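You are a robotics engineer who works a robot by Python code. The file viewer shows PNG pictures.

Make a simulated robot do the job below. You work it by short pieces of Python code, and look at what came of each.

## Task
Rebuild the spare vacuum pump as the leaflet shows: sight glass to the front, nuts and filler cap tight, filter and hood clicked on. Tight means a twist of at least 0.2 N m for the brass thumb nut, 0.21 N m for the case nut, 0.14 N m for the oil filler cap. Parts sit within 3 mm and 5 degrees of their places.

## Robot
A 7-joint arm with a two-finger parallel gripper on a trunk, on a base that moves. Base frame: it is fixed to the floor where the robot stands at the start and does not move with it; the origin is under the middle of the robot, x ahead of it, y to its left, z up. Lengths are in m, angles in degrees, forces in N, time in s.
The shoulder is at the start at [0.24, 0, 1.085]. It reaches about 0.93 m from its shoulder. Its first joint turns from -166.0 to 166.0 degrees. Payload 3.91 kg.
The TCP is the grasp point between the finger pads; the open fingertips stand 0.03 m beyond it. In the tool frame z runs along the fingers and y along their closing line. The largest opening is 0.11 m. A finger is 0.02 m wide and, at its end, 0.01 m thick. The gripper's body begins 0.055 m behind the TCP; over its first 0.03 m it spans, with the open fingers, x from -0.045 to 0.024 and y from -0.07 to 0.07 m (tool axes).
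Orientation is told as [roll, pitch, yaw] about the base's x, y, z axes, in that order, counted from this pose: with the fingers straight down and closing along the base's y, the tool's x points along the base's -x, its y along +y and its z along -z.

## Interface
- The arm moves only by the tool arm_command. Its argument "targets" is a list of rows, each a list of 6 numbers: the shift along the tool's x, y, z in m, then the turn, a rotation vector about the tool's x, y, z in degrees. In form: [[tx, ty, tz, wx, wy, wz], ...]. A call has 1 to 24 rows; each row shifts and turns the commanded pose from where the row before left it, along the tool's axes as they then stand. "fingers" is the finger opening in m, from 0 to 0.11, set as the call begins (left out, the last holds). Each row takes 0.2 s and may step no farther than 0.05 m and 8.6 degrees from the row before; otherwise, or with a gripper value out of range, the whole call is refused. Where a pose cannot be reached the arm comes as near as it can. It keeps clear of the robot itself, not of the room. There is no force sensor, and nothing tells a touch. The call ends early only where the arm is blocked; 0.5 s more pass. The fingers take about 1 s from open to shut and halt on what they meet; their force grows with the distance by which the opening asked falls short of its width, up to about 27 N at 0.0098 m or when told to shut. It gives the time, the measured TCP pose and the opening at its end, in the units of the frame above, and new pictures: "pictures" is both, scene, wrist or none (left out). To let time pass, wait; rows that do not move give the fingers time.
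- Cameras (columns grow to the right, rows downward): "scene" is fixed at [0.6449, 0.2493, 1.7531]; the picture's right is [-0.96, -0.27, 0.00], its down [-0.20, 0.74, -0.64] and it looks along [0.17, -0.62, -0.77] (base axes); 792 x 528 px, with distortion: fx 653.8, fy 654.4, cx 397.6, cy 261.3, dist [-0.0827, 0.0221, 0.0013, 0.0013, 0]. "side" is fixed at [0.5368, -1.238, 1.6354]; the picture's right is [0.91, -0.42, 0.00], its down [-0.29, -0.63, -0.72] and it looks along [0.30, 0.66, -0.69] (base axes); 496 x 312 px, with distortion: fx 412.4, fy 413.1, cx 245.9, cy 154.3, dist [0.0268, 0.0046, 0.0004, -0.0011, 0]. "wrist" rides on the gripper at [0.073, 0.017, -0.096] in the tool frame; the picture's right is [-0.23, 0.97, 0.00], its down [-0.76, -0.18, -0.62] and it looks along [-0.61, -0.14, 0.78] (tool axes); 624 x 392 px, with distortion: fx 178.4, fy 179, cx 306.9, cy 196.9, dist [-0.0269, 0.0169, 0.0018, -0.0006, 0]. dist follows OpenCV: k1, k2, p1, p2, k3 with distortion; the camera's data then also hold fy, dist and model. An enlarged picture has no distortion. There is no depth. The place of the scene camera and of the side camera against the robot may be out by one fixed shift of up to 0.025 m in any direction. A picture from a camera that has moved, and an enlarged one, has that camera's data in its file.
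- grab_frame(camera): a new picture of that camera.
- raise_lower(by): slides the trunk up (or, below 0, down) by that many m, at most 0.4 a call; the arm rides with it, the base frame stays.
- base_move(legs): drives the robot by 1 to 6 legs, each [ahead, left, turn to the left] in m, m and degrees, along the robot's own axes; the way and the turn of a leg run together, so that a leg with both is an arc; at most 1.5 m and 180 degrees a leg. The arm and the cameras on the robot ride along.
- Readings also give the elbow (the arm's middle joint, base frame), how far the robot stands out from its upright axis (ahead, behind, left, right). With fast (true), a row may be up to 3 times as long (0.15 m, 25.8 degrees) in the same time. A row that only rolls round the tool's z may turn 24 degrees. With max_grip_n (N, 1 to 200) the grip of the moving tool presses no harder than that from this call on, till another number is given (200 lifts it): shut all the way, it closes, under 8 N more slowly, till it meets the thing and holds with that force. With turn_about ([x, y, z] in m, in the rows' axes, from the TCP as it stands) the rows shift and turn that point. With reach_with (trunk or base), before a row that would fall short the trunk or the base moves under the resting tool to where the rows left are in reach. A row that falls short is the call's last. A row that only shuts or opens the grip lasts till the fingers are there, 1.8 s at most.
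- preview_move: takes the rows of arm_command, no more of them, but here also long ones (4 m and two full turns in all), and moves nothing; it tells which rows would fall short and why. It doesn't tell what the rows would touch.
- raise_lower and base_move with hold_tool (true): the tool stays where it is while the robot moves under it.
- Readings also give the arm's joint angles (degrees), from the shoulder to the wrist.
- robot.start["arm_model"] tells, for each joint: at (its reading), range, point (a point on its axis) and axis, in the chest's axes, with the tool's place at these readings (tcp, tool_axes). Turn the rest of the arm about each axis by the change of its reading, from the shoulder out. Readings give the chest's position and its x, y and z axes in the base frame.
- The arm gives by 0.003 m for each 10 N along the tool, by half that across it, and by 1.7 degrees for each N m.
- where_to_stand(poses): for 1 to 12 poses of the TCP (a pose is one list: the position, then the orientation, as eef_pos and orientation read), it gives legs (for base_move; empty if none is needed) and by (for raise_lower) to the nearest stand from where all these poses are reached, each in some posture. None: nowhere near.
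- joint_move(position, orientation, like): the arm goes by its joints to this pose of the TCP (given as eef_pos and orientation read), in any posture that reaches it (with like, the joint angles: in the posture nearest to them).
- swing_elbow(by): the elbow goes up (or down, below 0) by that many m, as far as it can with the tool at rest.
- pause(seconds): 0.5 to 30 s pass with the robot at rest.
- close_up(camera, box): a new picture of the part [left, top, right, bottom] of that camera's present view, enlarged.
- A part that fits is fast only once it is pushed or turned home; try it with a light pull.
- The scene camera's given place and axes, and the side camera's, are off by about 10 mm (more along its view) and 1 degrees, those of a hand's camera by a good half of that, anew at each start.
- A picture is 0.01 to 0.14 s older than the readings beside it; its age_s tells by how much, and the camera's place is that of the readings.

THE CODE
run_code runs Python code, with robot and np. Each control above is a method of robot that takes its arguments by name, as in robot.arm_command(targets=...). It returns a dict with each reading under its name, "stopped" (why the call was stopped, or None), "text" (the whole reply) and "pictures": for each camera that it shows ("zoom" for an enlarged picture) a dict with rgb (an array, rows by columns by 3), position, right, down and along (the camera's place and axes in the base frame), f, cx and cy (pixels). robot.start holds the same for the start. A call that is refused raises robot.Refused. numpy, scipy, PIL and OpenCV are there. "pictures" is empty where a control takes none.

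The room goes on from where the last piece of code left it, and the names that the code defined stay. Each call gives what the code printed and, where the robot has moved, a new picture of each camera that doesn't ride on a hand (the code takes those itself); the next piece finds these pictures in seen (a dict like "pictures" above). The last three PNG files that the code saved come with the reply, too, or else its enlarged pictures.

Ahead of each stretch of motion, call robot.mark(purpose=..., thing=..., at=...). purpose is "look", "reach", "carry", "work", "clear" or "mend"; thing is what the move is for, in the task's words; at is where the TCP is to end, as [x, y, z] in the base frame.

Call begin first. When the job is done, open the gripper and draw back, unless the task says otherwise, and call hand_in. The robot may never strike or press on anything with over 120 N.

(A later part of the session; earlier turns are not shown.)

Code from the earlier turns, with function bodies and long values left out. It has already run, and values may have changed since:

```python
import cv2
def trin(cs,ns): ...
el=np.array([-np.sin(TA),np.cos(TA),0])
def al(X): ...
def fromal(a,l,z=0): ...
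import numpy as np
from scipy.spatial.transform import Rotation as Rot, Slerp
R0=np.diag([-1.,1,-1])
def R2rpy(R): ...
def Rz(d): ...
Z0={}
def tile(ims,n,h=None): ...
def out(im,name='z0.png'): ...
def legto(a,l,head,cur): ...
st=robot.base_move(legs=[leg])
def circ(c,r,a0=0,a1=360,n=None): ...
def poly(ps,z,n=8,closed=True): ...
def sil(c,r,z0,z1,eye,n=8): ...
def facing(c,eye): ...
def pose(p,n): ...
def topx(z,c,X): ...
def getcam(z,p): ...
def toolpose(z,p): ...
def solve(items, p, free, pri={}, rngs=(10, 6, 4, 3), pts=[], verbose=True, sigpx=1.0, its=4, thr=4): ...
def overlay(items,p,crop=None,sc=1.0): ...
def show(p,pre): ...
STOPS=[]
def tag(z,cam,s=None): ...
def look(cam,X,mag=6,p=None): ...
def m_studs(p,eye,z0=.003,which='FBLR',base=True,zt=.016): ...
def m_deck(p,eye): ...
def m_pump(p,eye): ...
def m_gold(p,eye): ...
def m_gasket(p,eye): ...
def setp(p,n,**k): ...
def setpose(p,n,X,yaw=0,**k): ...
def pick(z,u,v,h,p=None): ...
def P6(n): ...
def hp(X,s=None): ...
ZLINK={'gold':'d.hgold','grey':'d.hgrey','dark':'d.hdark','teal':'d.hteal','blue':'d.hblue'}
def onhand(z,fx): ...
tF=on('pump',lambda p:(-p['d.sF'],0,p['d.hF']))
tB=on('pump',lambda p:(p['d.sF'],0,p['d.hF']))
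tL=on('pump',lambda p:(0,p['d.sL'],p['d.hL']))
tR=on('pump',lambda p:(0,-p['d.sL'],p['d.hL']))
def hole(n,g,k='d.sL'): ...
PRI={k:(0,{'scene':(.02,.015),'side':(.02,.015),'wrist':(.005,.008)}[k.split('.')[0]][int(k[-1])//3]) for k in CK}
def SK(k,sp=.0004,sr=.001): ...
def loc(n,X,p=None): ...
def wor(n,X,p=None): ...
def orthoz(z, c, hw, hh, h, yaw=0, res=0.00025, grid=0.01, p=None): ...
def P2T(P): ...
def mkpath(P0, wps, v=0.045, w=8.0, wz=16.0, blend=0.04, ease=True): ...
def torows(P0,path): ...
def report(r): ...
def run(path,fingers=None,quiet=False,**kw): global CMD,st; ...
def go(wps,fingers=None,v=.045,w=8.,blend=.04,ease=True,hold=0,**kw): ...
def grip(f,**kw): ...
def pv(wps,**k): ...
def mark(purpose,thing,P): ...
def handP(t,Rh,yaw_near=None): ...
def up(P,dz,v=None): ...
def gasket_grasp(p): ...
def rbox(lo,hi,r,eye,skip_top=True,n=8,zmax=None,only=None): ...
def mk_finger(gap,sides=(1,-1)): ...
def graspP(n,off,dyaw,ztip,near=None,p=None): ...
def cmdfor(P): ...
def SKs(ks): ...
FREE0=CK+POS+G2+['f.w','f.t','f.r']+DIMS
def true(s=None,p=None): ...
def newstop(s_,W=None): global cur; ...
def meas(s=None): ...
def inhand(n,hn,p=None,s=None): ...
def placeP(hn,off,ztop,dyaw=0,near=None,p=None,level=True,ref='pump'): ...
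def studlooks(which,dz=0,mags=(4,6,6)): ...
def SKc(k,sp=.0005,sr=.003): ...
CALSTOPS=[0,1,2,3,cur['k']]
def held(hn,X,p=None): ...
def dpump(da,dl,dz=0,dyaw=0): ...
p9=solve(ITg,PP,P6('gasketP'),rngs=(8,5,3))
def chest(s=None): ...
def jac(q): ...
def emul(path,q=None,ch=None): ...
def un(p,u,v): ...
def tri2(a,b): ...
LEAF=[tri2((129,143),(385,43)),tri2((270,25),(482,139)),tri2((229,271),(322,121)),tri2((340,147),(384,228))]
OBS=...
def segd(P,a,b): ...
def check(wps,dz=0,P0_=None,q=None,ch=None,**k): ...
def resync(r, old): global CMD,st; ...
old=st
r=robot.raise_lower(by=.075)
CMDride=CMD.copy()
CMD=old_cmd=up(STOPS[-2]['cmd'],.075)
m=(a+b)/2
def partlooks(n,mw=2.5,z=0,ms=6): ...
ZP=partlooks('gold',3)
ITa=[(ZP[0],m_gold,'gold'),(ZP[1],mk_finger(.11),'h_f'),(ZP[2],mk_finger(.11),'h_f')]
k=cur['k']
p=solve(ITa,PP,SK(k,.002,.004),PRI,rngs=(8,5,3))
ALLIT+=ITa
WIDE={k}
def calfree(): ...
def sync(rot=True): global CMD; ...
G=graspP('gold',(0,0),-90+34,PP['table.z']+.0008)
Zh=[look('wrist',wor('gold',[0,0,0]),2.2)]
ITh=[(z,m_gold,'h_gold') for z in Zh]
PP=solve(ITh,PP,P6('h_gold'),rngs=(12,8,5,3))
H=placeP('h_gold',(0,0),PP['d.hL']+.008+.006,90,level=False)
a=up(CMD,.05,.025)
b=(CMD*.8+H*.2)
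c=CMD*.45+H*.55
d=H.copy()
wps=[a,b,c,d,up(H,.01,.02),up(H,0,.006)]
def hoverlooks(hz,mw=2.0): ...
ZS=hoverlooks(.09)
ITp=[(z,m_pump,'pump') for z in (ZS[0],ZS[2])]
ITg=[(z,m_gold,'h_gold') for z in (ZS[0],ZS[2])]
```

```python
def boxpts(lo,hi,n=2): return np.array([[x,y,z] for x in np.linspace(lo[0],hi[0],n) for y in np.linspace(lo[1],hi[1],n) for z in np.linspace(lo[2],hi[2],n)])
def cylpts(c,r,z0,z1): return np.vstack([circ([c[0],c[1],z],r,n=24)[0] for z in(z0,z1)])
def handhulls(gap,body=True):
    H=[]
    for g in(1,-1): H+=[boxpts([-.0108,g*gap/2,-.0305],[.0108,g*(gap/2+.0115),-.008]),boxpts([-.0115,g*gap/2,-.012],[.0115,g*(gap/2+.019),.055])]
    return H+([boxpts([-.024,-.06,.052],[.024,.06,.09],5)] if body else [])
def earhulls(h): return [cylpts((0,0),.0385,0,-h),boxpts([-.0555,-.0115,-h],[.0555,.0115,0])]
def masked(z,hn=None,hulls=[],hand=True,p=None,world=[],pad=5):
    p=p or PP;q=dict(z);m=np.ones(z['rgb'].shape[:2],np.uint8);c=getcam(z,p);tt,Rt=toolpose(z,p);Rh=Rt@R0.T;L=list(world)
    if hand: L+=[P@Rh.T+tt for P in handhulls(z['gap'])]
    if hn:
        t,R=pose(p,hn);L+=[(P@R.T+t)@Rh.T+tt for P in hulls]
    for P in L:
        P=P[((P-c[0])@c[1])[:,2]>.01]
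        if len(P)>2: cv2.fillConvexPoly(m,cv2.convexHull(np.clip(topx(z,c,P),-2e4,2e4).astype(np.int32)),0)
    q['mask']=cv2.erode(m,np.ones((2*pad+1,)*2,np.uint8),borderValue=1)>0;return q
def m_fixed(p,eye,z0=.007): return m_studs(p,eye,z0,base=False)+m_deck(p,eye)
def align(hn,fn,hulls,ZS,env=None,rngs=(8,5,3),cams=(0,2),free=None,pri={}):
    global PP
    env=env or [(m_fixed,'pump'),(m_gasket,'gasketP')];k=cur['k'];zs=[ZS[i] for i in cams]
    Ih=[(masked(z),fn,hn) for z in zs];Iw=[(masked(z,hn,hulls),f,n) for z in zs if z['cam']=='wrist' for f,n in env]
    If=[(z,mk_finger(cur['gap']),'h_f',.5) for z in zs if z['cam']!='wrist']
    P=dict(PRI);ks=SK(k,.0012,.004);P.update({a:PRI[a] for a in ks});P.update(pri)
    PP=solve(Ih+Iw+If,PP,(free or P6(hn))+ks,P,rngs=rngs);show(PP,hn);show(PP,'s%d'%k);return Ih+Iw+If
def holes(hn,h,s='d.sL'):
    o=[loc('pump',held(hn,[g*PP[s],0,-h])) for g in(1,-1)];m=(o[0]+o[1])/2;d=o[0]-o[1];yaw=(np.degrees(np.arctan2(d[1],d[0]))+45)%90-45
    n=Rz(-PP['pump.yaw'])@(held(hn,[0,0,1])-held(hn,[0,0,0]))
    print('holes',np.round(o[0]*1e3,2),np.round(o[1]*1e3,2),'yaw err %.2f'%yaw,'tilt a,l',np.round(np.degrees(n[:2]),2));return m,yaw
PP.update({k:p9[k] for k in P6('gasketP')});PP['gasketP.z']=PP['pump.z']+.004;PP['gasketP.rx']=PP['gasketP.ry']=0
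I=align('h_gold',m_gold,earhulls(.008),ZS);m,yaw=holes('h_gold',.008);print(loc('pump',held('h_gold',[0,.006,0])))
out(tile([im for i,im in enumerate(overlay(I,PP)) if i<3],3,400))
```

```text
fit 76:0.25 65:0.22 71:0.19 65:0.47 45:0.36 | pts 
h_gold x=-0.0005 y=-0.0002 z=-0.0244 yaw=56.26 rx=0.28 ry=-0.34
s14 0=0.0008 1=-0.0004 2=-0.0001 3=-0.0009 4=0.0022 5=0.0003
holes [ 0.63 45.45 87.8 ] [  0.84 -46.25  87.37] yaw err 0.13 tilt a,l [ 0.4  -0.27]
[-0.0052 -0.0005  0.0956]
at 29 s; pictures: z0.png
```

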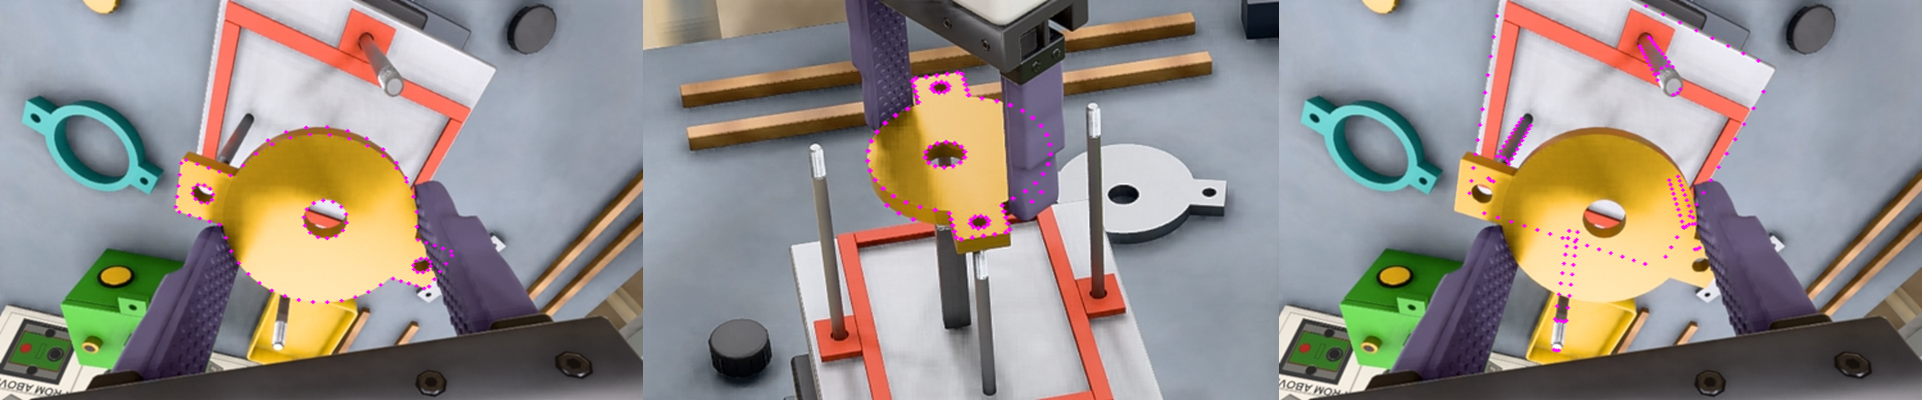

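```python
sync();H=CMD+dpump(-m[0],-m[1],0,-yaw);z0=m[2]
go([up(H,-.002,.003),up(H,-.016,.005),up(H,-z0+.028,.015)],blend=0)
ZS=hoverlooks(.05)+[look('side',tB(PP),6),look('scene',tB(PP),6)]
out(tile(overlay([(z,m_gold,'h_gold') for z in (ZS[0],ZS[2])],PP)+ZS[3:],2,400))
```

```text
sync mm [ 0.8 -0.4 -0.1] [0.   0.14 0.02]
t=31.4 stopped: None | meas [ 0.7863 -0.4885  0.9577] [-0.09 -0.01 22.43] | meas-cmd mm [ 0.8 -0.4 -0.3] [-0.09 -0.15 -0.34] | gap 0.0754 | q [-58.3, 95.7, 92.0, 132.1, 87.1, 84.6, 73.4] | chest [0.3485, -0.359, 1.1591]
at 31 s; pictures: scene, side, z0.png
```

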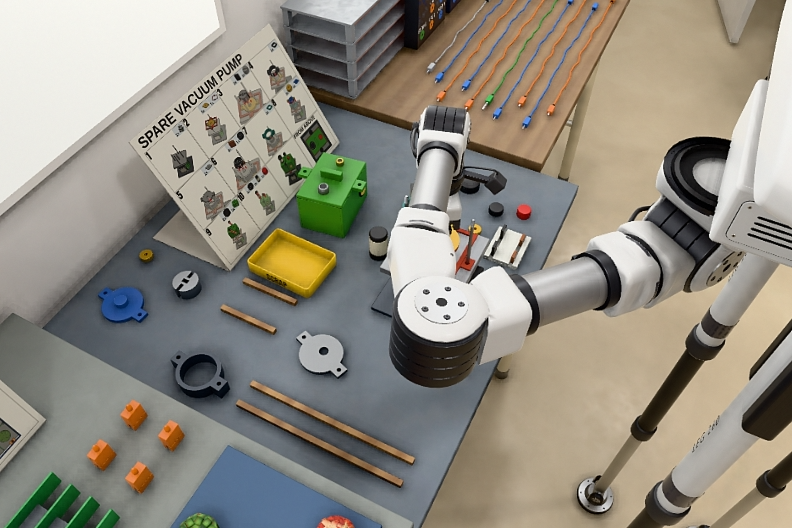

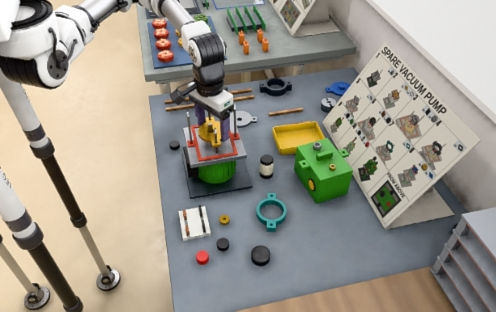

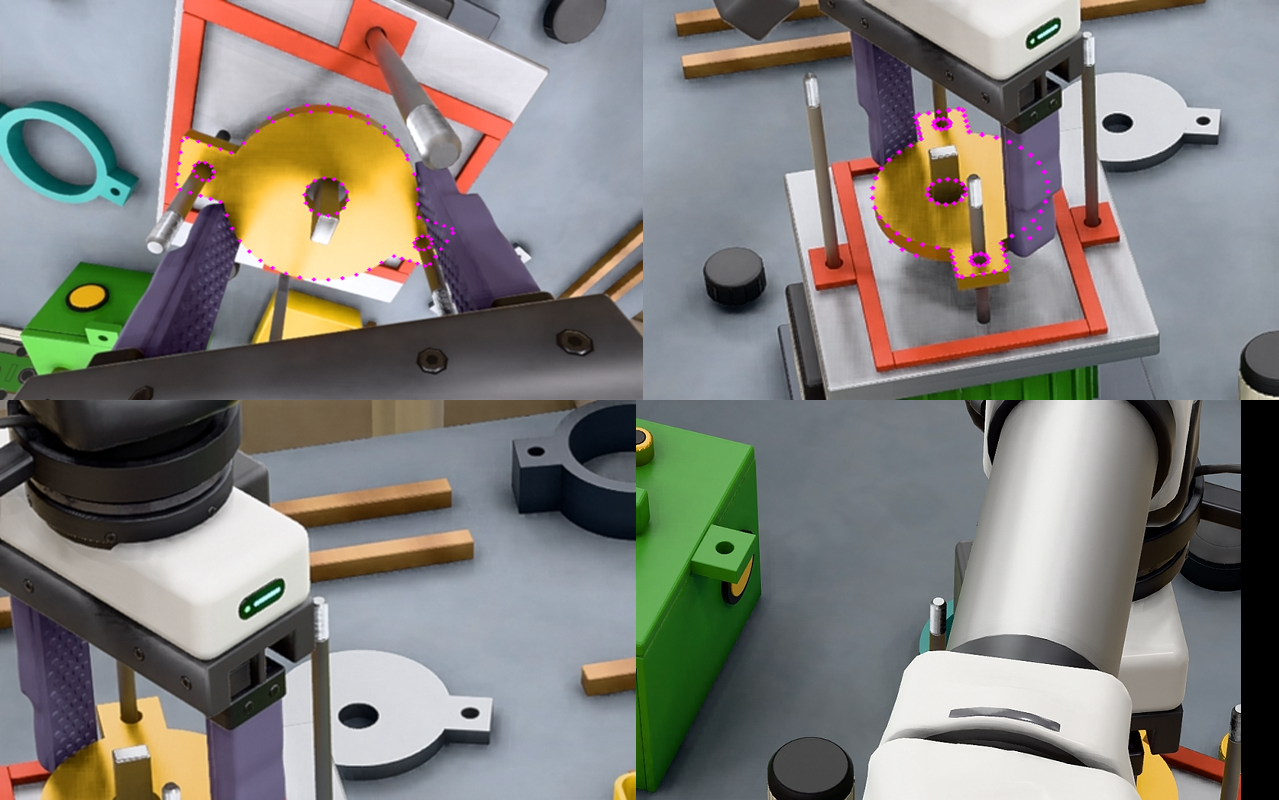

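```python
go([up(CMD,-.020,.012),up(CMD,-.0278,.004)],blend=0)
mark('clear','brass plate',np.r_[CMD[:2],1.08])
grip(.086)
a=CMD.copy();a[2]=1.08
go([a],v=.04)
ZS=hoverlooks(.02,3.5)
setpose(PP,'goldP',wor('pump',[0,0,.008]),PP['pump.yaw']+90,rx=0,ry=0)
I=[(masked(z),m_gold,'goldP') for z in (ZS[0],ZS[2])]
p=solve(I+[(masked(ZS[0]),m_fixed,'pump')],PP,P6('goldP')+SK(cur['k'],.001,.003),PRI,rngs=(8,5,3));print(np.round(loc('pump',wor('goldP',[0,0,0],p))*1e3,1));show(p,'goldP')
out(tile(overlay(I,p)+[Z0['rotor1']['scene'],Z0['rotor1']['side']],2,400))
```

```text
t=32.7 stopped: None | meas [ 0.7861 -0.4892  0.9301] [-0.08  0.1  22.42] | meas-cmd mm [ 0.6 -1.1 -0.1] [-0.09 -0.03 -0.34] | gap 0.0754 | q [-57.9, 94.0, 96.0, 131.9, 91.0, 82.8, 73.1] | chest [0.3485, -0.359, 1.1591]
t=33.5 stopped: None | meas [ 0.7859 -0.4887  0.9302] [-0.19 -0.46 22.46] | meas-cmd mm [ 0.4 -0.6 -0. ] [-0.2  -0.59 -0.31] | gap 0.0865 | q [-57.9, 94.1, 96.0, 132.2, 91.4, 82.7, 72.7] | chest [0.3483, -0.359, 1.1591]
t=35.0 stopped: None | meas [ 0.786  -0.4892  1.0803] [-0.11 -0.4  22.4 ] | meas-cmd mm [ 0.5 -1.1  0.3] [-0.12 -0.54 -0.37] | gap 0.0865 | q [-59.3, 103.9, 74.8, 128.4, 70.1, 92.8, 75.6] | chest [0.3484, -0.3589, 1.1591]
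fit 95:0.16 84:0.11 138:0.30 | pts 
[0.4 0.5 9. ]
goldP x=0.7856 y=-0.4880 z=0.9066 yaw=78.85 rx=0.07 ry=-0.21
at 35 s; pictures: scene, side, z0.png
```

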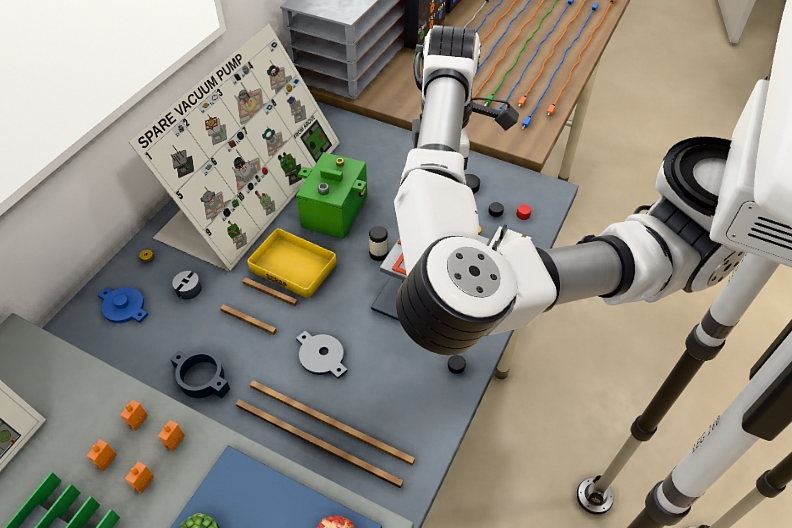

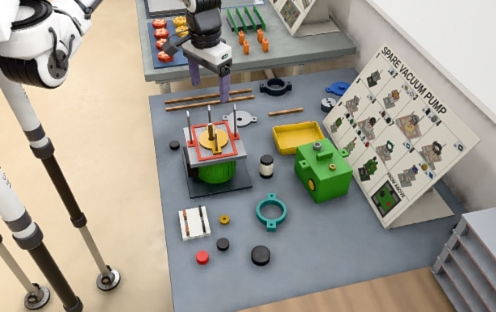

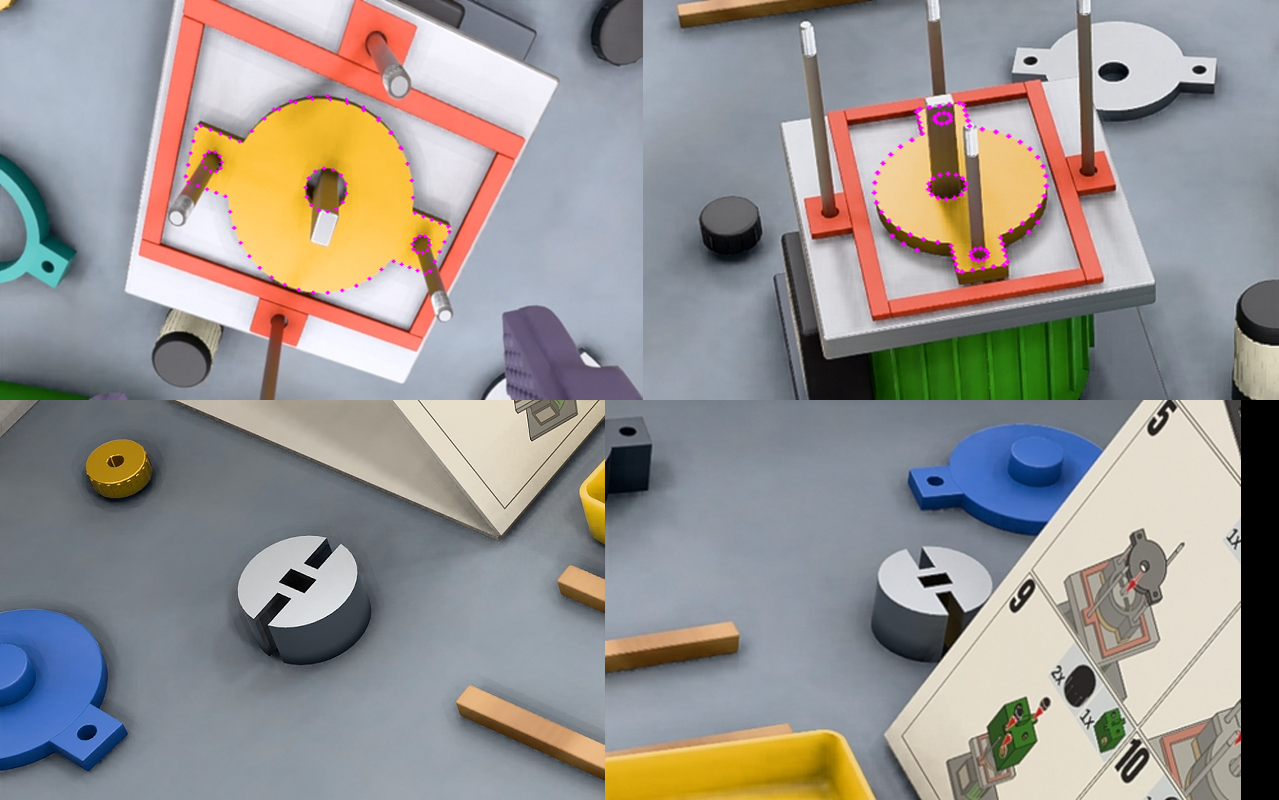

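```python
PP.update({k:p[k] for k in P6('goldP')});PP['goldP.rx']=PP['goldP.ry']=0
src=open('models.py').read()+'''
def mk_rotor(hk,slots=True,hole=True,bottom=True):
    def f(p,eye):
        r,w,s,a,b,h=p['r.r'],p['r.w'],p['r.s'],p['r.a'],p['r.b'],p[hk];y=np.sqrt(r*r-w*w)
        o=[circ([0,0,0],r,-76,76,14),circ([0,0,0],r,104,256,14)]
        if hole: o+=poly([(a,b),(-a,b),(-a,-b),(a,-b)],0,5)
        if slots:
            for g in(1,-1): o+=poly([(w,g*y),(w,g*s),(-w,g*s),(-w,g*y)],0,5,False)
        o+=sil((0,0),r,-h+.002,-.002,eye,5)
        if bottom:
            fa=facing((0,0),eye);o.append(circ([0,0,-h],r,fa-60,fa+60,10))
        return o
    return f
def mk_vane(hk,hid=.006):
    # frame: top centre, y along the vane
    def f(p,eye):
        t,L,h=p['v.t']/2,p['v.L']/2,p[hk];return rbox([-t,-L,-h+hid],[t,L,0],.0004,eye,skip_top=False,n=6,only=(2,))+poly([(t,L),(-t,L),(-t,-L),(t,-L)],0,5)
    return f
'''
open('models.py','w').write(src);exec(src)
m_rotor1=mk_rotor('r.h1');m_rotor2=mk_rotor('r.h2')
setp(PP,'r',r=.024,w=.003,s=.008,a=.0065,b=.004,h1=.025,h2=.017);ZLINK['rotor1']='r.h1'
z=Z0['rotor1']['scene'];k=524/400;h=PP['table.z']+.025
c=pick(z,298*k,181*k,h);a=pick(z,337*k,140*k,h);b=pick(z,258*k,224*k,h);d=a-b;print(c,np.linalg.norm(d))
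setpose(PP,'rotor1',c,np.degrees(np.arctan2(d[1],d[0]))+90)
I=[(Z0['rotor1'][c],m_rotor1,'rotor1') for c in('scene','side')]
RD=['r.r','r.w','r.s','r.a','r.b','r.h1']
PP=solve(I,PP,['rotor1.x','rotor1.y','rotor1.yaw']+RD,rngs=(8,5,3));show(PP,'r');show(PP,'rotor1');print(al(wor('rotor1',[0,0,0])))
rk=[.668,-.638]
out(np.vstack([tile(overlay(I,PP,crop=10,sc=2),2,400)[:,:1200] if False else np.zeros((1,1,3),np.uint8)]),'n.png')
out(tile(overlay(I,PP,crop=10,sc=2)+[Z0['rack']['scene'],Z0['rack']['side']],2,524))
```

```text
[ 1.2258 -0.3738  0.8061] 0.04958003625730633
fit 93:0.07 96:0.15 | pts 
r r=0.0239 w=0.0035 s=0.0085 a=0.0065 b=0.0039 h1=0.0255 h2=0.0170
rotor1 x=1.2260 y=-0.3736 z=0.8061 yaw=-10.54
[ 1.2743 -0.1373  0.8066]
at 35 s; pictures: z0.png
```

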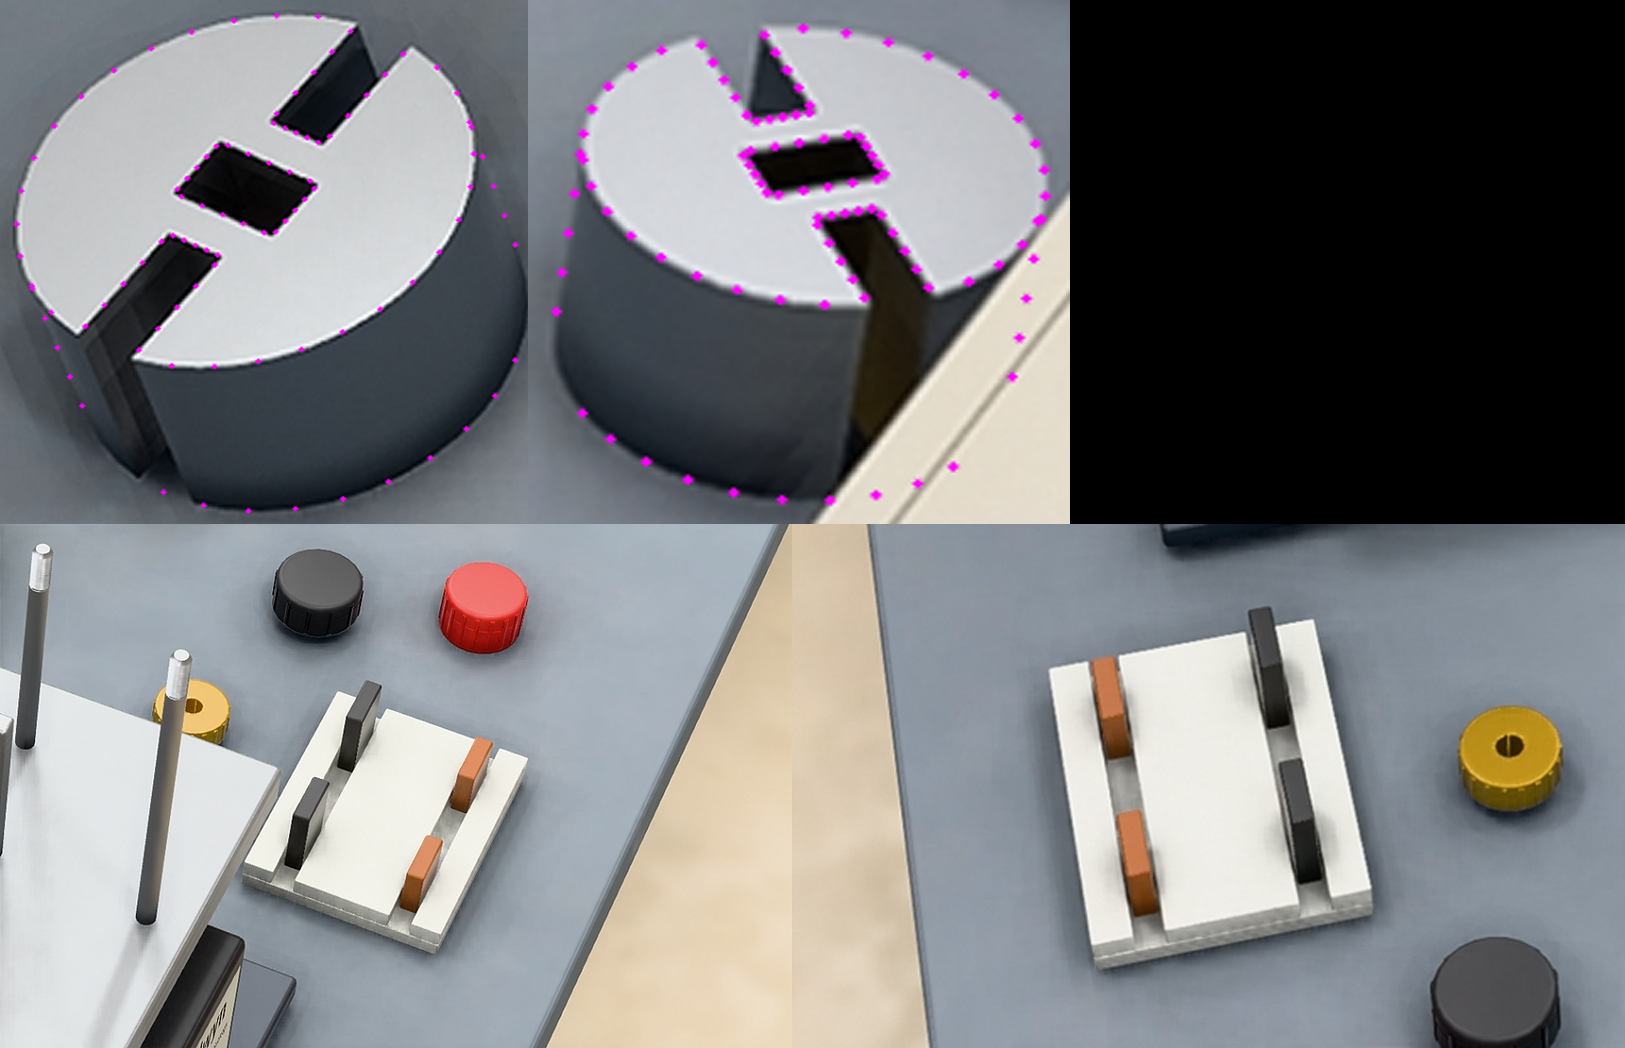

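```python
def tripx(obs,p=None):
    p=p or PP;return trin([getcam(z,p) for z,u,v in obs],[np.array([(u-z['cx'])/z['f'],(v-z['cy'])/z['f']]) for z,u,v in obs])
za,zb=Z0['rack']['scene'],Z0['rack']['side'];k=312/524
for n,a,b in(('vk_r',(366,173),(504,267)),('vk_l',(314,270),(472,114)),('vb_r',(476,230),(342,318)),('vb_l',(428,329),(316,162))):
    setpose(PP,n,tripx([(za,*a),(zb,b[0]*k,b[1]*k)]),-10.9,rx=0,ry=0)
setp(PP,'v',t=.0055,L=.02,h1=.025,h2=.017)
m_v1=mk_vane('v.h1');m_v2=mk_vane('v.h2');VN={'vk_r':m_v1,'vk_l':m_v1,'vb_r':m_v2,'vb_l':m_v2}
I=[(z,VN[n],n) for n in VN for z in(za,zb)]
PP=solve(I,PP,sum([P6(n) for n in VN],[])+['v.t','v.L'],{n+a:(0,1.) for n in VN for a in('.rx','.ry')},rngs=(5,3,3))
show(PP,'v')
for n in VN: show(PP,n);print(al(wor(n,[0,0,0])),PP[n+'.z']-PP['table.z'])
print('rack top',tripx([(za,528,759-524),(zb,(1092-792)*k,(944-524)*k)])[2]-PP['table.z'],tripx([(za,438,935-524),(zb,(1050-792)*k,(669-524)*k)])[2]-PP['table.z'])
out(tile(overlay(I,PP,crop=30,sc=2.5),2,600))
```

```text
fit 30:0.20 32:0.25 32:0.21 32:0.38 31:0.14 32:1.42 32:0.17 32:1.58 | pts 
v t=0.0060 L=0.0184 h1=0.0250 h2=0.0170
vk_r x=0.6855 y=-0.6612 z=0.8113 yaw=-10.30 rx=0.05 ry=-0.01
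[ 0.7973 -0.521   0.8113] 0.0302086361109577
vk_l x=0.6946 y=-0.6142 z=0.8113 yaw=-10.53 rx=0.11 ry=-0.05
[ 0.7974 -0.4731  0.8113] 0.03025777334432278
vb_r x=0.6463 y=-0.6536 z=0.8033 yaw=-10.98 rx=0.06 ry=-0.14
[ 0.7573 -0.5209  0.8033] 0.022202013165472212
vb_l x=0.6554 y=-0.6065 z=0.8033 yaw=-10.70 rx=0.04 ry=-0.14
[ 0.7574 -0.473   0.8033] 0.022235638661222468
rack top 0.010353822376163002 0.010021515451444474
at 35 s; pictures: z0.png
```

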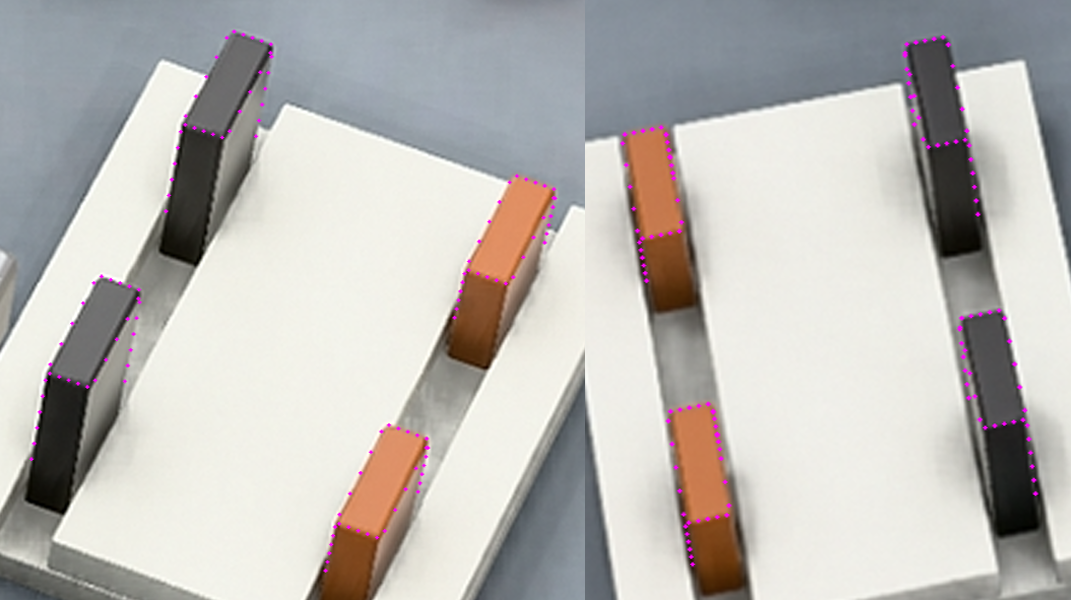

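```python
z1,z2=Z0['rotor1']['scene'],Z0['rotor1']['side']
LEAF[2]=tripx([(z1,500*1.31,137*1.31),(z2,(885-605)*.78,(735-400)*.78)]);print(al(LEAF[2]))
za,zb=look('scene',LEAF[0],6),look('side',LEAF[0],6)
HB={'rail':([-.024,-.058,.055],[.024,.058,.070]),'white':([-.023,-.055,.070],[.023,.055,.100]),'box':([.024,-.017,.06],[.045,.017,.10])}
def wire(z,hulls,im=None,p=None,col=(255,0,255)):
    p=p or PP;im=z['rgb'].copy() if im is None else im;c=getcam(z,p)
    for P in hulls:
        u=topx(z,c,P)
        for i in range(8):
            for b in(1,2,4):
                if i<i^b: cv2.line(im,tuple(u[i].round().astype(int)),tuple(u[i^b].round().astype(int)),col,1,cv2.LINE_AA)
    return im
def inh(P,s=None):
    tt,Rt=toolpose(tag({},'wrist',s),PP);return P@(Rt@R0.T).T+tt
hz=[look('side',hp([0,0,.07]),3.5),look('scene',hp([-.03,0,.09]),4),look('side',hp([0,0,.07]),3.5)]
HW=[inh(boxpts(*b)) for b in HB.values()]+[inh(boxpts([-.095,-.002,.085],[-.06,.036,.125]))]
def dot(z,X):
    im=z['rgb'].copy()
    for u in topx(z,getcam(z,PP),np.atleast_2d(X)): cv2.circle(im,tuple(u.round().astype(int)),3,(255,0,255),-1)
    return im
out(tile([wire(hz[0],HW),wire(hz[1],HW),dot(za,LEAF[0]),dot(zb,LEAF[0])],2,480))
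```

```text
[ 1.228  -0.2058  0.7854]
at 35 s; pictures: z0.png
```

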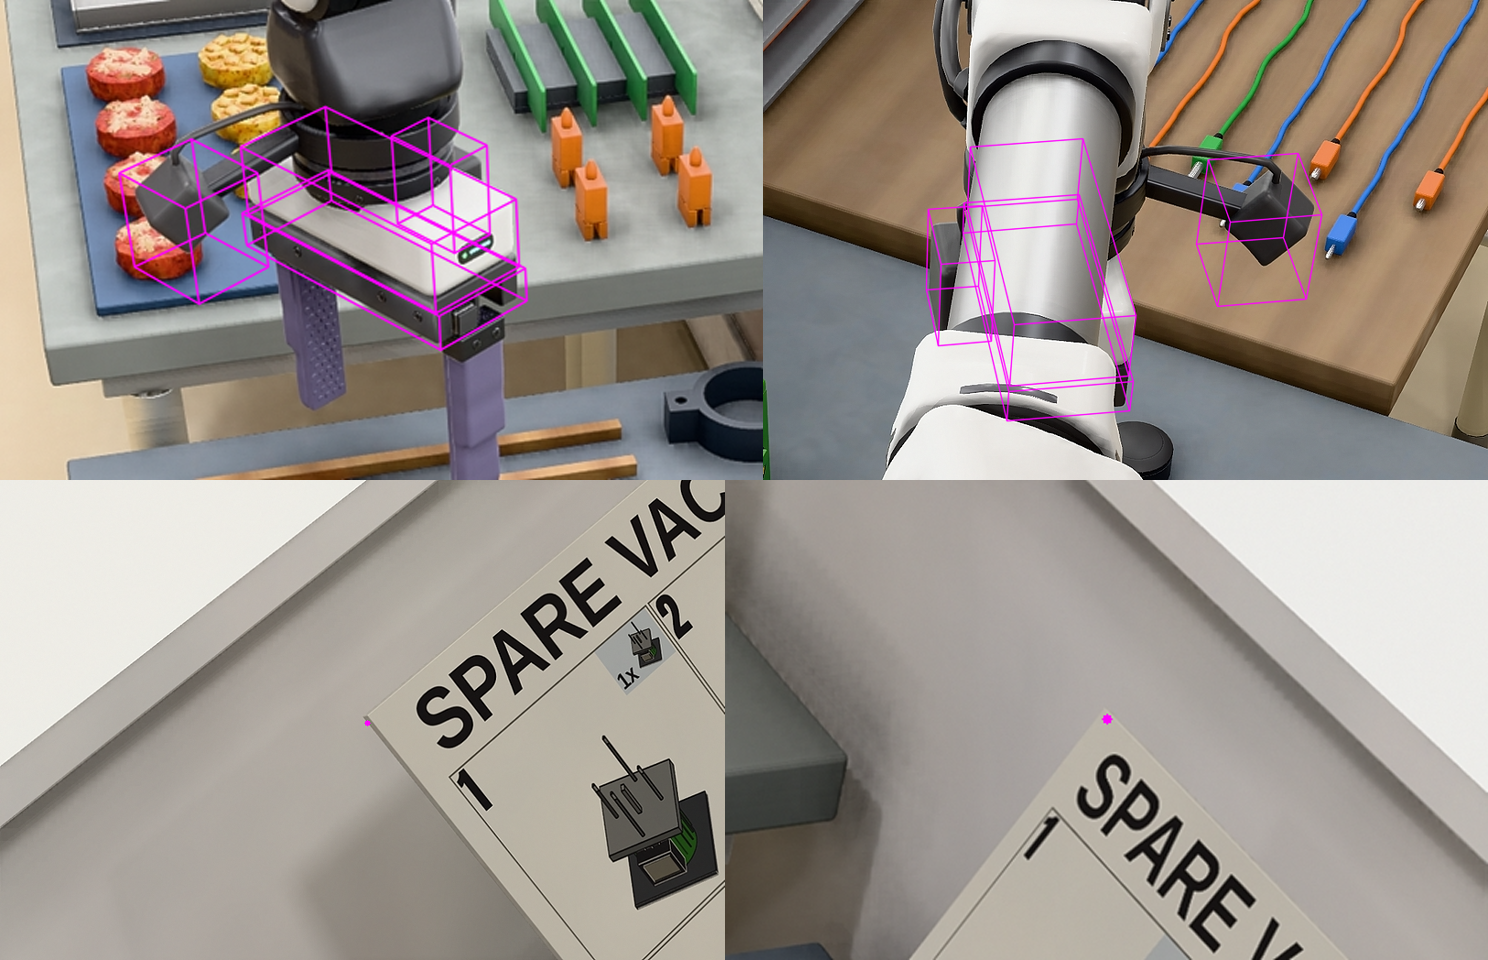

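```python
LEAF[0]=tripx([(za,366*524/480,(714-480)*524/480),(zb,(1106-725)*312/480,(709-480)*312/480)]);print(al(LEAF[0]))
g=np.linspace(0,1,80);ex=LEAF[3]-LEAF[2];ex[2]=0
OBS['leaf']=np.array([LEAF[2]+ex*u+(LEAF[0]-LEAF[2])*v for u in g for v in g])
OBS['studs']=np.vstack([np.array([f(PP)-[0,0,d] for d in np.arange(0,.08,.003)]) for f in(tF,tB,tL,tR)])
OBS['shaft']=np.array([wor('pump',[-.006+a,b,z]) for a in(-.006,0,.006) for b in(-.0035,.0035) for z in np.arange(0.01,.059,.004)])
OBS['deck']=np.array([wor('pump',[a,b,z]) for a in np.linspace(-.072,.072,25) for b in np.linspace(-.072,.072,25) for z in(0.001,-.012)])
RAD={'studs':.003}
def handboxes(gap):
    B={'rail':([-.024,-.058,.055],[.024,.058,.10]),'box':([.024,-.018,.056],[.045,.018,.10]),'cam':([-.098,-.002,.088],[-.060,.037,.132]),'arm':([-.07,0,.105],[0,.03,.13]),'wrist':([-.05,-.05,.10],[.05,.05,.26])}
    for g in(1,-1):
        for nm,w,t,z0,z1 in(('tip',.0105,.011,-.03,-.010),('fin',.0112,.016,-.010,.043),('clamp',.014,.021,.043,.056)):
            y=sorted([g*gap/2,g*(gap/2+t)]);B[nm+'%+d'%g]=([-w,y[0],z0],[w,y[1],z1])
    return B
def hclear(Ps,gap,obs=None,lim=.03):
    res={}
    for P in np.atleast_2d(Ps):
        t,R=P2T(P[:6]);Rh=R@R0.T
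        for n in obs or OBS:
            Q=(OBS[n]-t)@Rh;Q=Q[np.linalg.norm(Q,axis=1)<.32]
            if not len(Q): continue
            for b,(lo,hi) in handboxes(gap).items():
                d=np.linalg.norm(np.maximum(np.maximum(lo-Q,Q-hi),0),axis=1).min()-RAD.get(n,0)
                if d<res.get(n,(lim,))[0]: res[n]=(round(float(d),4),b)
    print('hand clearance',res)
for phi in(45,50,55):
    G=graspP('rotor1',(0,0),phi,PP['table.z']+.0255-.010);hclear(mkpath(up(G,.25),[G],v=.01),.066)
    Q=np.r_[wor('pump',[-.006,0,.0089+.0255-.010+.03]),0,0,PP['pump.yaw']+phi];hclear([Q],.058,['studs'])
def chestat(a,l,head=-10.8,z=None):
    return fromal(a,l,z or st['chest position'][2])+Rz(head)@[.14,0,0],Rz(head)
def ridden(ch):
    t0,R0_=chest();t,R=P2T(CMD);return np.r_[ch[0]+ch[1]@R0_.T@(t-t0),0,0,CMD[5]+np.degrees(np.arctan2(*(ch[1]@R0_.T)[[1,0],0]))]
ch=chestat(.365,-.13);P_=ridden(ch);G=graspP('rotor1',(0,0),50,PP['table.z']+.0155);print(al(P_[:3]))
o=check([up(G,.2),G],P0_=P_,ch=ch)
Q=np.r_[wor('pump',[-.006,0,.06]),0,0,PP['pump.yaw']+50]
o=check([up(G,.25),up(Q,.12),Q],P0_=G,q=o[-1][0],ch=ch)
V=graspP('vk_r',(0,0),90,.80);o=check([up(Q,.12),up(V,.25),V],P0_=Q,q=o[-1][0],ch=ch)
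for n in('vk_r','vk_l'):
    for dy in(90,-90): hclear([graspP(n,(0,0),dy,PP['table.z']+.024)],.02)
out(np.zeros((4,4,3),np.uint8),'n.png')
```

```text
[ 1.3776 -0.2065  1.045 ]
hand clearance {'leaf': (0.011, 'rail')}
hand clearance {'studs': (0.0097, 'rail')}
hand clearance {'leaf': (0.0133, 'rail')}
hand clearance {'studs': (0.0063, 'rail')}
hand clearance {'leaf': (0.0161, 'rail')}
hand clearance {'studs': (0.0027, 'rail')}
[ 0.9584 -0.1765  1.08  ]
arm clearance {'leaf': 0.048, 'studs': 0.217, 'case': 0.219, 'shaft': 0.262, 'deck': 0.24} err 0.0000 qmin [-58.  82.  77.  51.  71.  78.  77.] qmax [-25. 104.  99. 125.  90.  93. 103.] end [-25.  82.  99.  51.  90.  78. 103.] elbow [ 0.924 -0.189  1.106]
arm clearance {'leaf': 0.057, 'studs': 0.104, 'case': 0.23, 'shaft': 0.147, 'deck': 0.204} err 0.0000 qmin [-43.  84.  77.  52.  67.  75.  23.] qmax [-26. 110.  99. 138.  89.  96. 103.] end [-30. 105.  95. 138.  84.  75.  23.] elbow [ 0.911 -0.162  1.25 ]
arm clearance {'leaf': 0.415, 'studs': 0.073, 'case': 0.244, 'shaft': 0.114, 'deck': 0.119} err 0.0000 qmin [-32. 105.  78. 114.  61.  56. -35.] qmax [ 15. 122. 121. 138.  88.  83.  26.] end [ 15. 105. 121. 114.  88.  56. -35.] elbow [ 0.873 -0.424  1.233]
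hand clearance {}
hand clearance {}
hand clearance {'deck': (0.0235, 'box')}
hand clearance {'studs': (0.0256, 'cam'), 'deck': (0.0245, 'cam')}
at 35 s; pictures: none, as the robot has not moved
```

```python
def drive(a,l,head=-10.8):
    global CMD,st
    old=st;x,y,h=old['robot x, y, heading'];ct,cR=chest(old);c=ct-cR@[.14,0,0]
    leg=legto(a,l,head,{'robot x, y, heading':[c[0],c[1],h]});r=robot.base_move(legs=[leg])
    if r['stopped']: print(r['text'])
    resync(r,old);print('robot at',al(chest()[0]-chest()[1]@[.14,0,0]),r['robot x, y, heading'],r['stands out'])
G=graspP('rotor1',(0,0),50,PP['table.z']+.0155)
mark('reach','grey rotor',G)
sync_=true();CMD=sync_ if 's%d.0'%cur['k'] in PP else CMD
drive(.365,-.13)
b=up(G,.13);b[:2]+=(CMD[:2]-G[:2])*.15
wps=[b,up(G,.06),up(G,.028,.02)];check(wps);hclear(mkpath(CMD,wps),.086)
go(wps,fingers=.066,blend=.06)
ZP=partlooks('rotor1',3.5,-.005)
out(tile(overlay([(z,m_rotor1,'rotor1') for z in ZP]+[(z,mk_finger(.066),'h_f') for z in ZP],PP),3,400))
```

```text
t=36.9 stopped: None | meas [ 0.9069 -0.3566  1.0805] [ 0.03 -0.   22.16] | meas-cmd mm [-0.3 -1.2  0. ] [ 0.01 -0.09 -0.37] | gap 0.0865 | q [-59.2, 103.9, 74.8, 128.1, 69.8, 93.0, 75.7] | chest [0.4706, -0.2244, 1.1594]
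robot at [ 0.3643 -0.1321  1.1593] [0.3363, -0.1981, -10.7] [0.644, 0.34, 0.345, 0.34]
arm clearance {'leaf': 0.059, 'studs': 0.223, 'case': 0.234, 'shaft': 0.267, 'deck': 0.247} err 0.0000 qmin [-58.  85.  77.  52.  72.  80.  77.] qmax [-26. 103.  98. 125.  89.  92. 103.] end [-26.  85.  98.  52.  89.  80. 103.] elbow [ 0.924 -0.185  1.121]
hand clearance {'leaf': (0.0133, 'rail')}
t=40.2 stopped: None | meas [ 1.2274 -0.3756  0.8557] [-0.06 -0.19 38.87] | meas-cmd mm [ 1.4 -2.   1.1] [-0.06 -0.19 -0.59] | gap 0.0664 | q [-25.5, 84.9, 98.6, 52.5, 89.0, 79.9, 102.9] | chest [0.4716, -0.2233, 1.1589]
at 40 s; pictures: scene, side, z0.png
```

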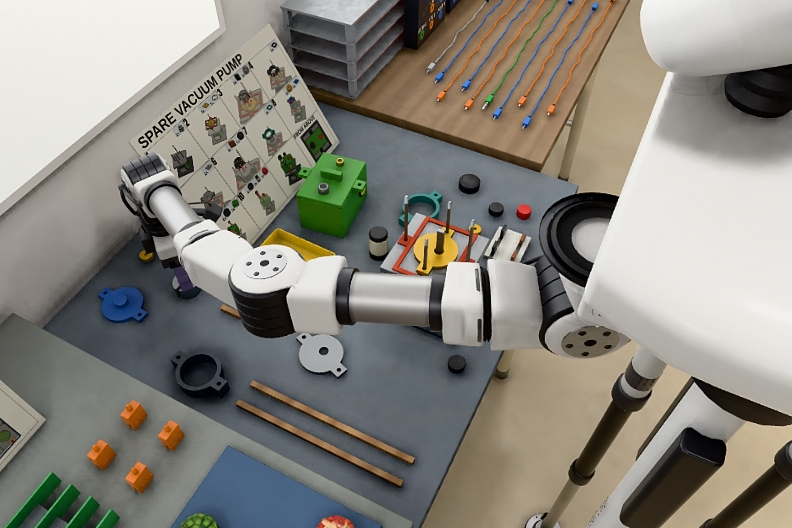

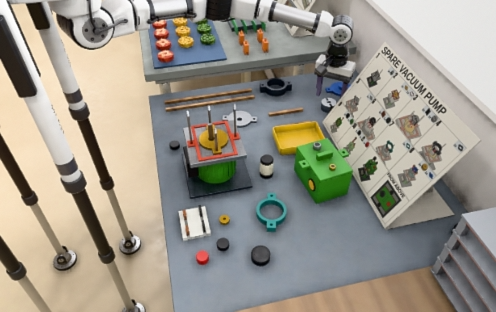

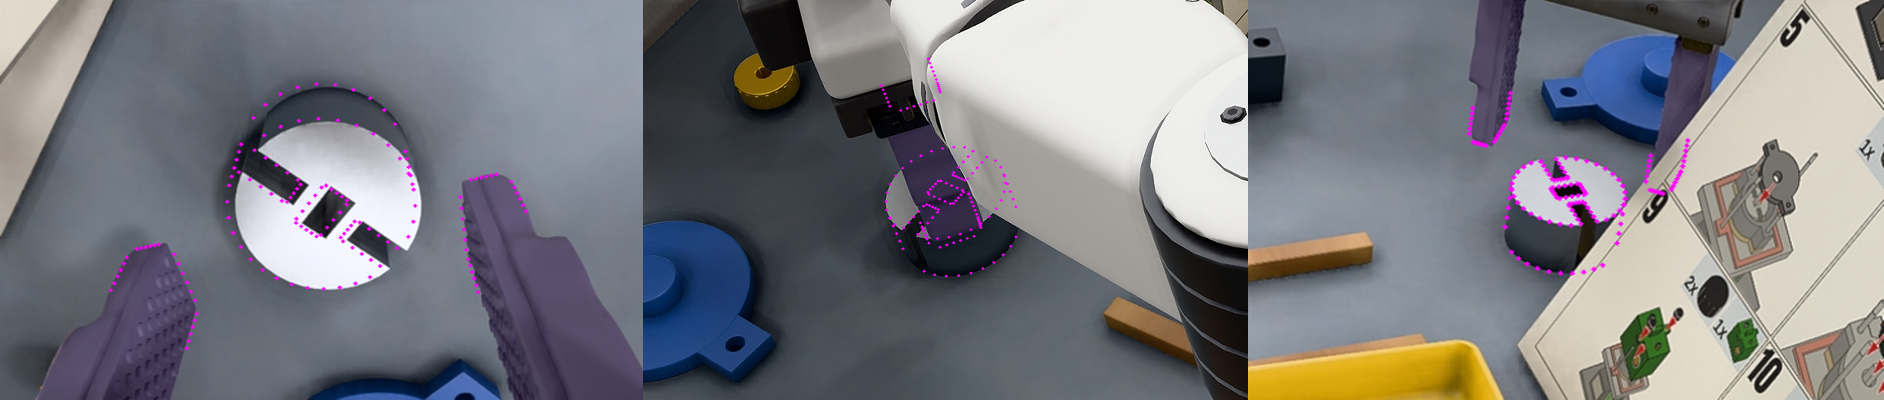

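```python
def fixstop(I,rngs=(12,8,5,3),free=[],pri={},sp=.002,quiet=False):
    # true hand pose at this stop: readings as a soft prior, pictures decide
    global PP
    k=cur['k'];ks=SK(k,sp,.002);t,R=cur['tool'];ta,Ra=cur['avg'];e=np.r_[(ta-t)*.5,Rot.from_matrix(Ra@R.T).as_rotvec()]
    P=dict(PRI);P.update({a:(e[i],PRI[a][1]) for i,a in enumerate(ks)});P.update(pri)
    p=dict(PP);p.update({a:e[i] for i,a in enumerate(ks) if a not in p})
    PP=solve(I,p,ks+list(free),P,rngs=rngs,verbose=not quiet)
def down_grip(G,v=.012,f=None,force=200):
    go([up(G,0,v)],fingers=f,quiet=True);grip(0,max_grip_n=force)
def refit(n,hn,fn,mag=3.5,z=0,fresh=True,free=None,pri={}):
    global PP
    if fresh: inhand(n,hn)
    zz=masked(look('wrist',held(hn,[0,0,z]),mag));I=[(zz,fn,hn)]
    PP=solve(I,PP,free or P6(hn),pri,rngs=(14,9,5,3));show(PP,hn);return I
I=[(masked(ZP[0]),m_rotor1,'rotor1'),(ZP[2],mk_finger(.0664,(1,)),'h_f')]
fixstop(I);sync()
G=graspP('rotor1',(0,0),50,PP['table.z']+.0165)
down_grip(G)
I=refit('rotor1','h_rotor1',m_rotor1,3.5,-.005);out(tile(overlay(I,PP),1,400))
```

```text
fit 97:0.20 24:0.33 | pts 
sync mm [-0.5 -2.2  1.6] [-0.08 -0.18 -0.58]
t=42.4 stopped: None | meas [ 1.2271 -0.3739  0.8263] [ 0.03  0.22 39.7 ] | meas-cmd mm [ 1.1 -0.3 -1.2] [0.03 0.22 0.24] | gap 0.0472 | q [-24.4, 82.5, 99.4, 49.6, 89.5, 78.0, 103.7] | chest [0.4715, -0.2233, 1.1589]
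fit 82:0.12 | pts 
h_rotor1 x=0.0006 y=-0.0001 z=-0.0207 yaw=-50.33 rx=0.35 ry=-0.22
at 42 s; pictures: scene, side, z0.png
```

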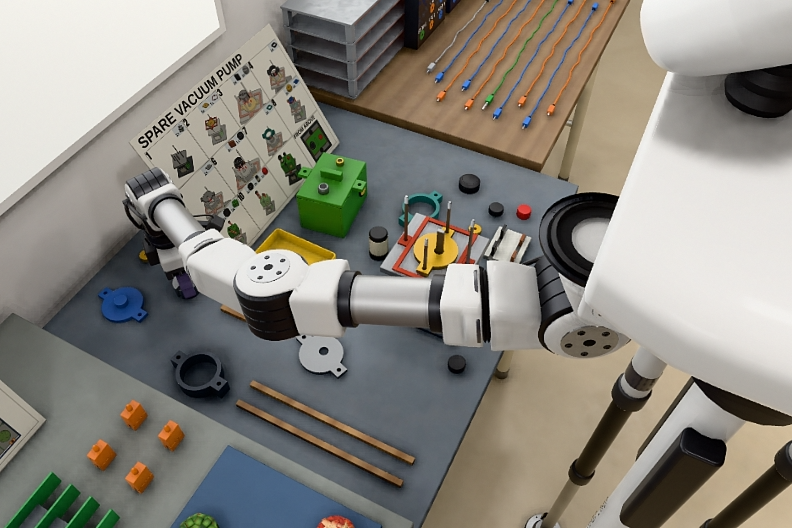

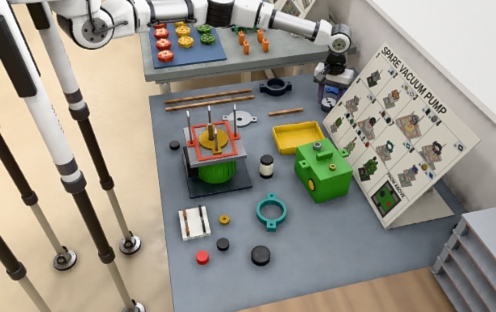

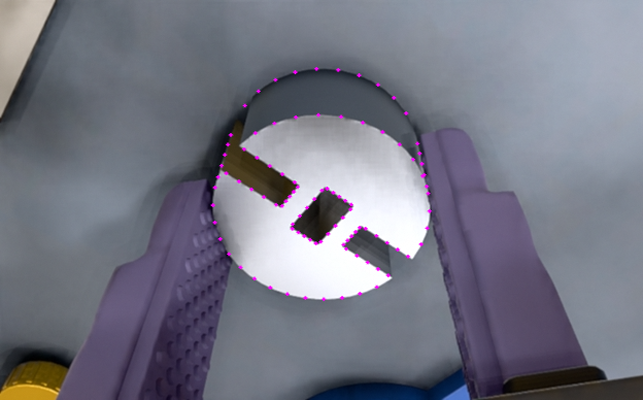

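```python
DK=.0009
H=placeP('h_rotor1',(-PP['d.e'],0),PP['d.hs']+.0255+.005,0,level=False);print(H)
mark('carry','grey rotor',placeP('h_rotor1',(-PP['d.e'],0),.0345,0,level=False))
a=up(CMD,.05,.025);b=(CMD*.8+H*.2);b[:2]+=el[:2]*.04;b[2]=1.0;c=CMD*.35+H*.65;c[2]=1.085;d=H.copy();d[2]=1.085
wps=[a,b,c,d,up(H,.012,.02),up(H,0,.006)];check(wps);hclear(mkpath(CMD,wps,v=.01),.048)
go(wps,blend=.05)
ZS=hoverlooks(.07,2.4)+[look('side',wor('pump',[-.006,0,.065]),6)]
ENV=[(m_fixed,'pump'),(m_gasket,'gasketP'),(m_gold,'goldP')]
RH=[cylpts((0,0),.0245,0,-.0255)]
I=align('h_rotor1',m_rotor1,RH,ZS,ENV,cams=(0,3))
def rotoff(hn,h):
    b=loc('pump',held(hn,[0,0,-h]));d=loc('pump',held(hn,[.01,0,-h]))-b;yaw=(np.degrees(np.arctan2(d[1],d[0]))+90)%180-90;n=Rz(-PP['pump.yaw'])@(held(hn,[0,0,1])-held(hn,[0,0,0]))
    print('bottom',np.round(b*1e3,2),'yaw %.2f'%yaw,'tilt',np.round(np.degrees(n[:2]),2));return b,yaw,np.degrees(n[:2])
b,yaw,tl=rotoff('h_rotor1',.0255)
out(tile(overlay([(ZS[i],f,n) for i in(0,3) for f,n in((m_rotor1,'h_rotor1'),(m_pump,'pump'))],PP),2,480))
```

```text
[ 0.7787 -0.4876  1.007   0.      0.     39.3572]
arm clearance {'leaf': 0.053, 'studs': 0.152, 'case': 0.226, 'shaft': 0.196, 'deck': 0.244} err 0.0000 qmin [-44.  84.  75.  52.  65.  79.  25.] qmax [-25. 111.  99. 138.  89.  91. 103.] end [-32. 108.  87. 138.  75.  79.  25.] elbow [ 0.901 -0.153  1.274]
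hand clearance {'leaf': (0.0133, 'rail'), 'studs': (0.0174, 'tip-1'), 'shaft': (0.0274, 'tip-1')}
t=46.7 stopped: None | meas [ 0.7811 -0.4903  1.0064] [ 0.05  0.35 39.69] | meas-cmd mm [ 2.4 -2.7 -0.6] [0.05 0.35 0.33] | gap 0.0472 | q [-31.3, 103.9, 85.4, 136.9, 77.0, 82.7, 24.1] | chest [0.4715, -0.2245, 1.1589]
fit 79:0.24 67:0.10 77:0.30 66:0.82 50:0.18 46:0.66 | pts 
h_rotor1 x=0.0006 y=-0.0002 z=-0.0209 yaw=-50.27 rx=0.47 ry=-0.23
s23 0=0.0021 1=-0.0016 2=0.0004 3=-0.0017 4=0.0056 5=0.0037
bottom [-3.63 -1.08 63.47] yaw 0.27 tilt [ 0.07 -0.32]
at 47 s; pictures: scene, side, z0.png
```

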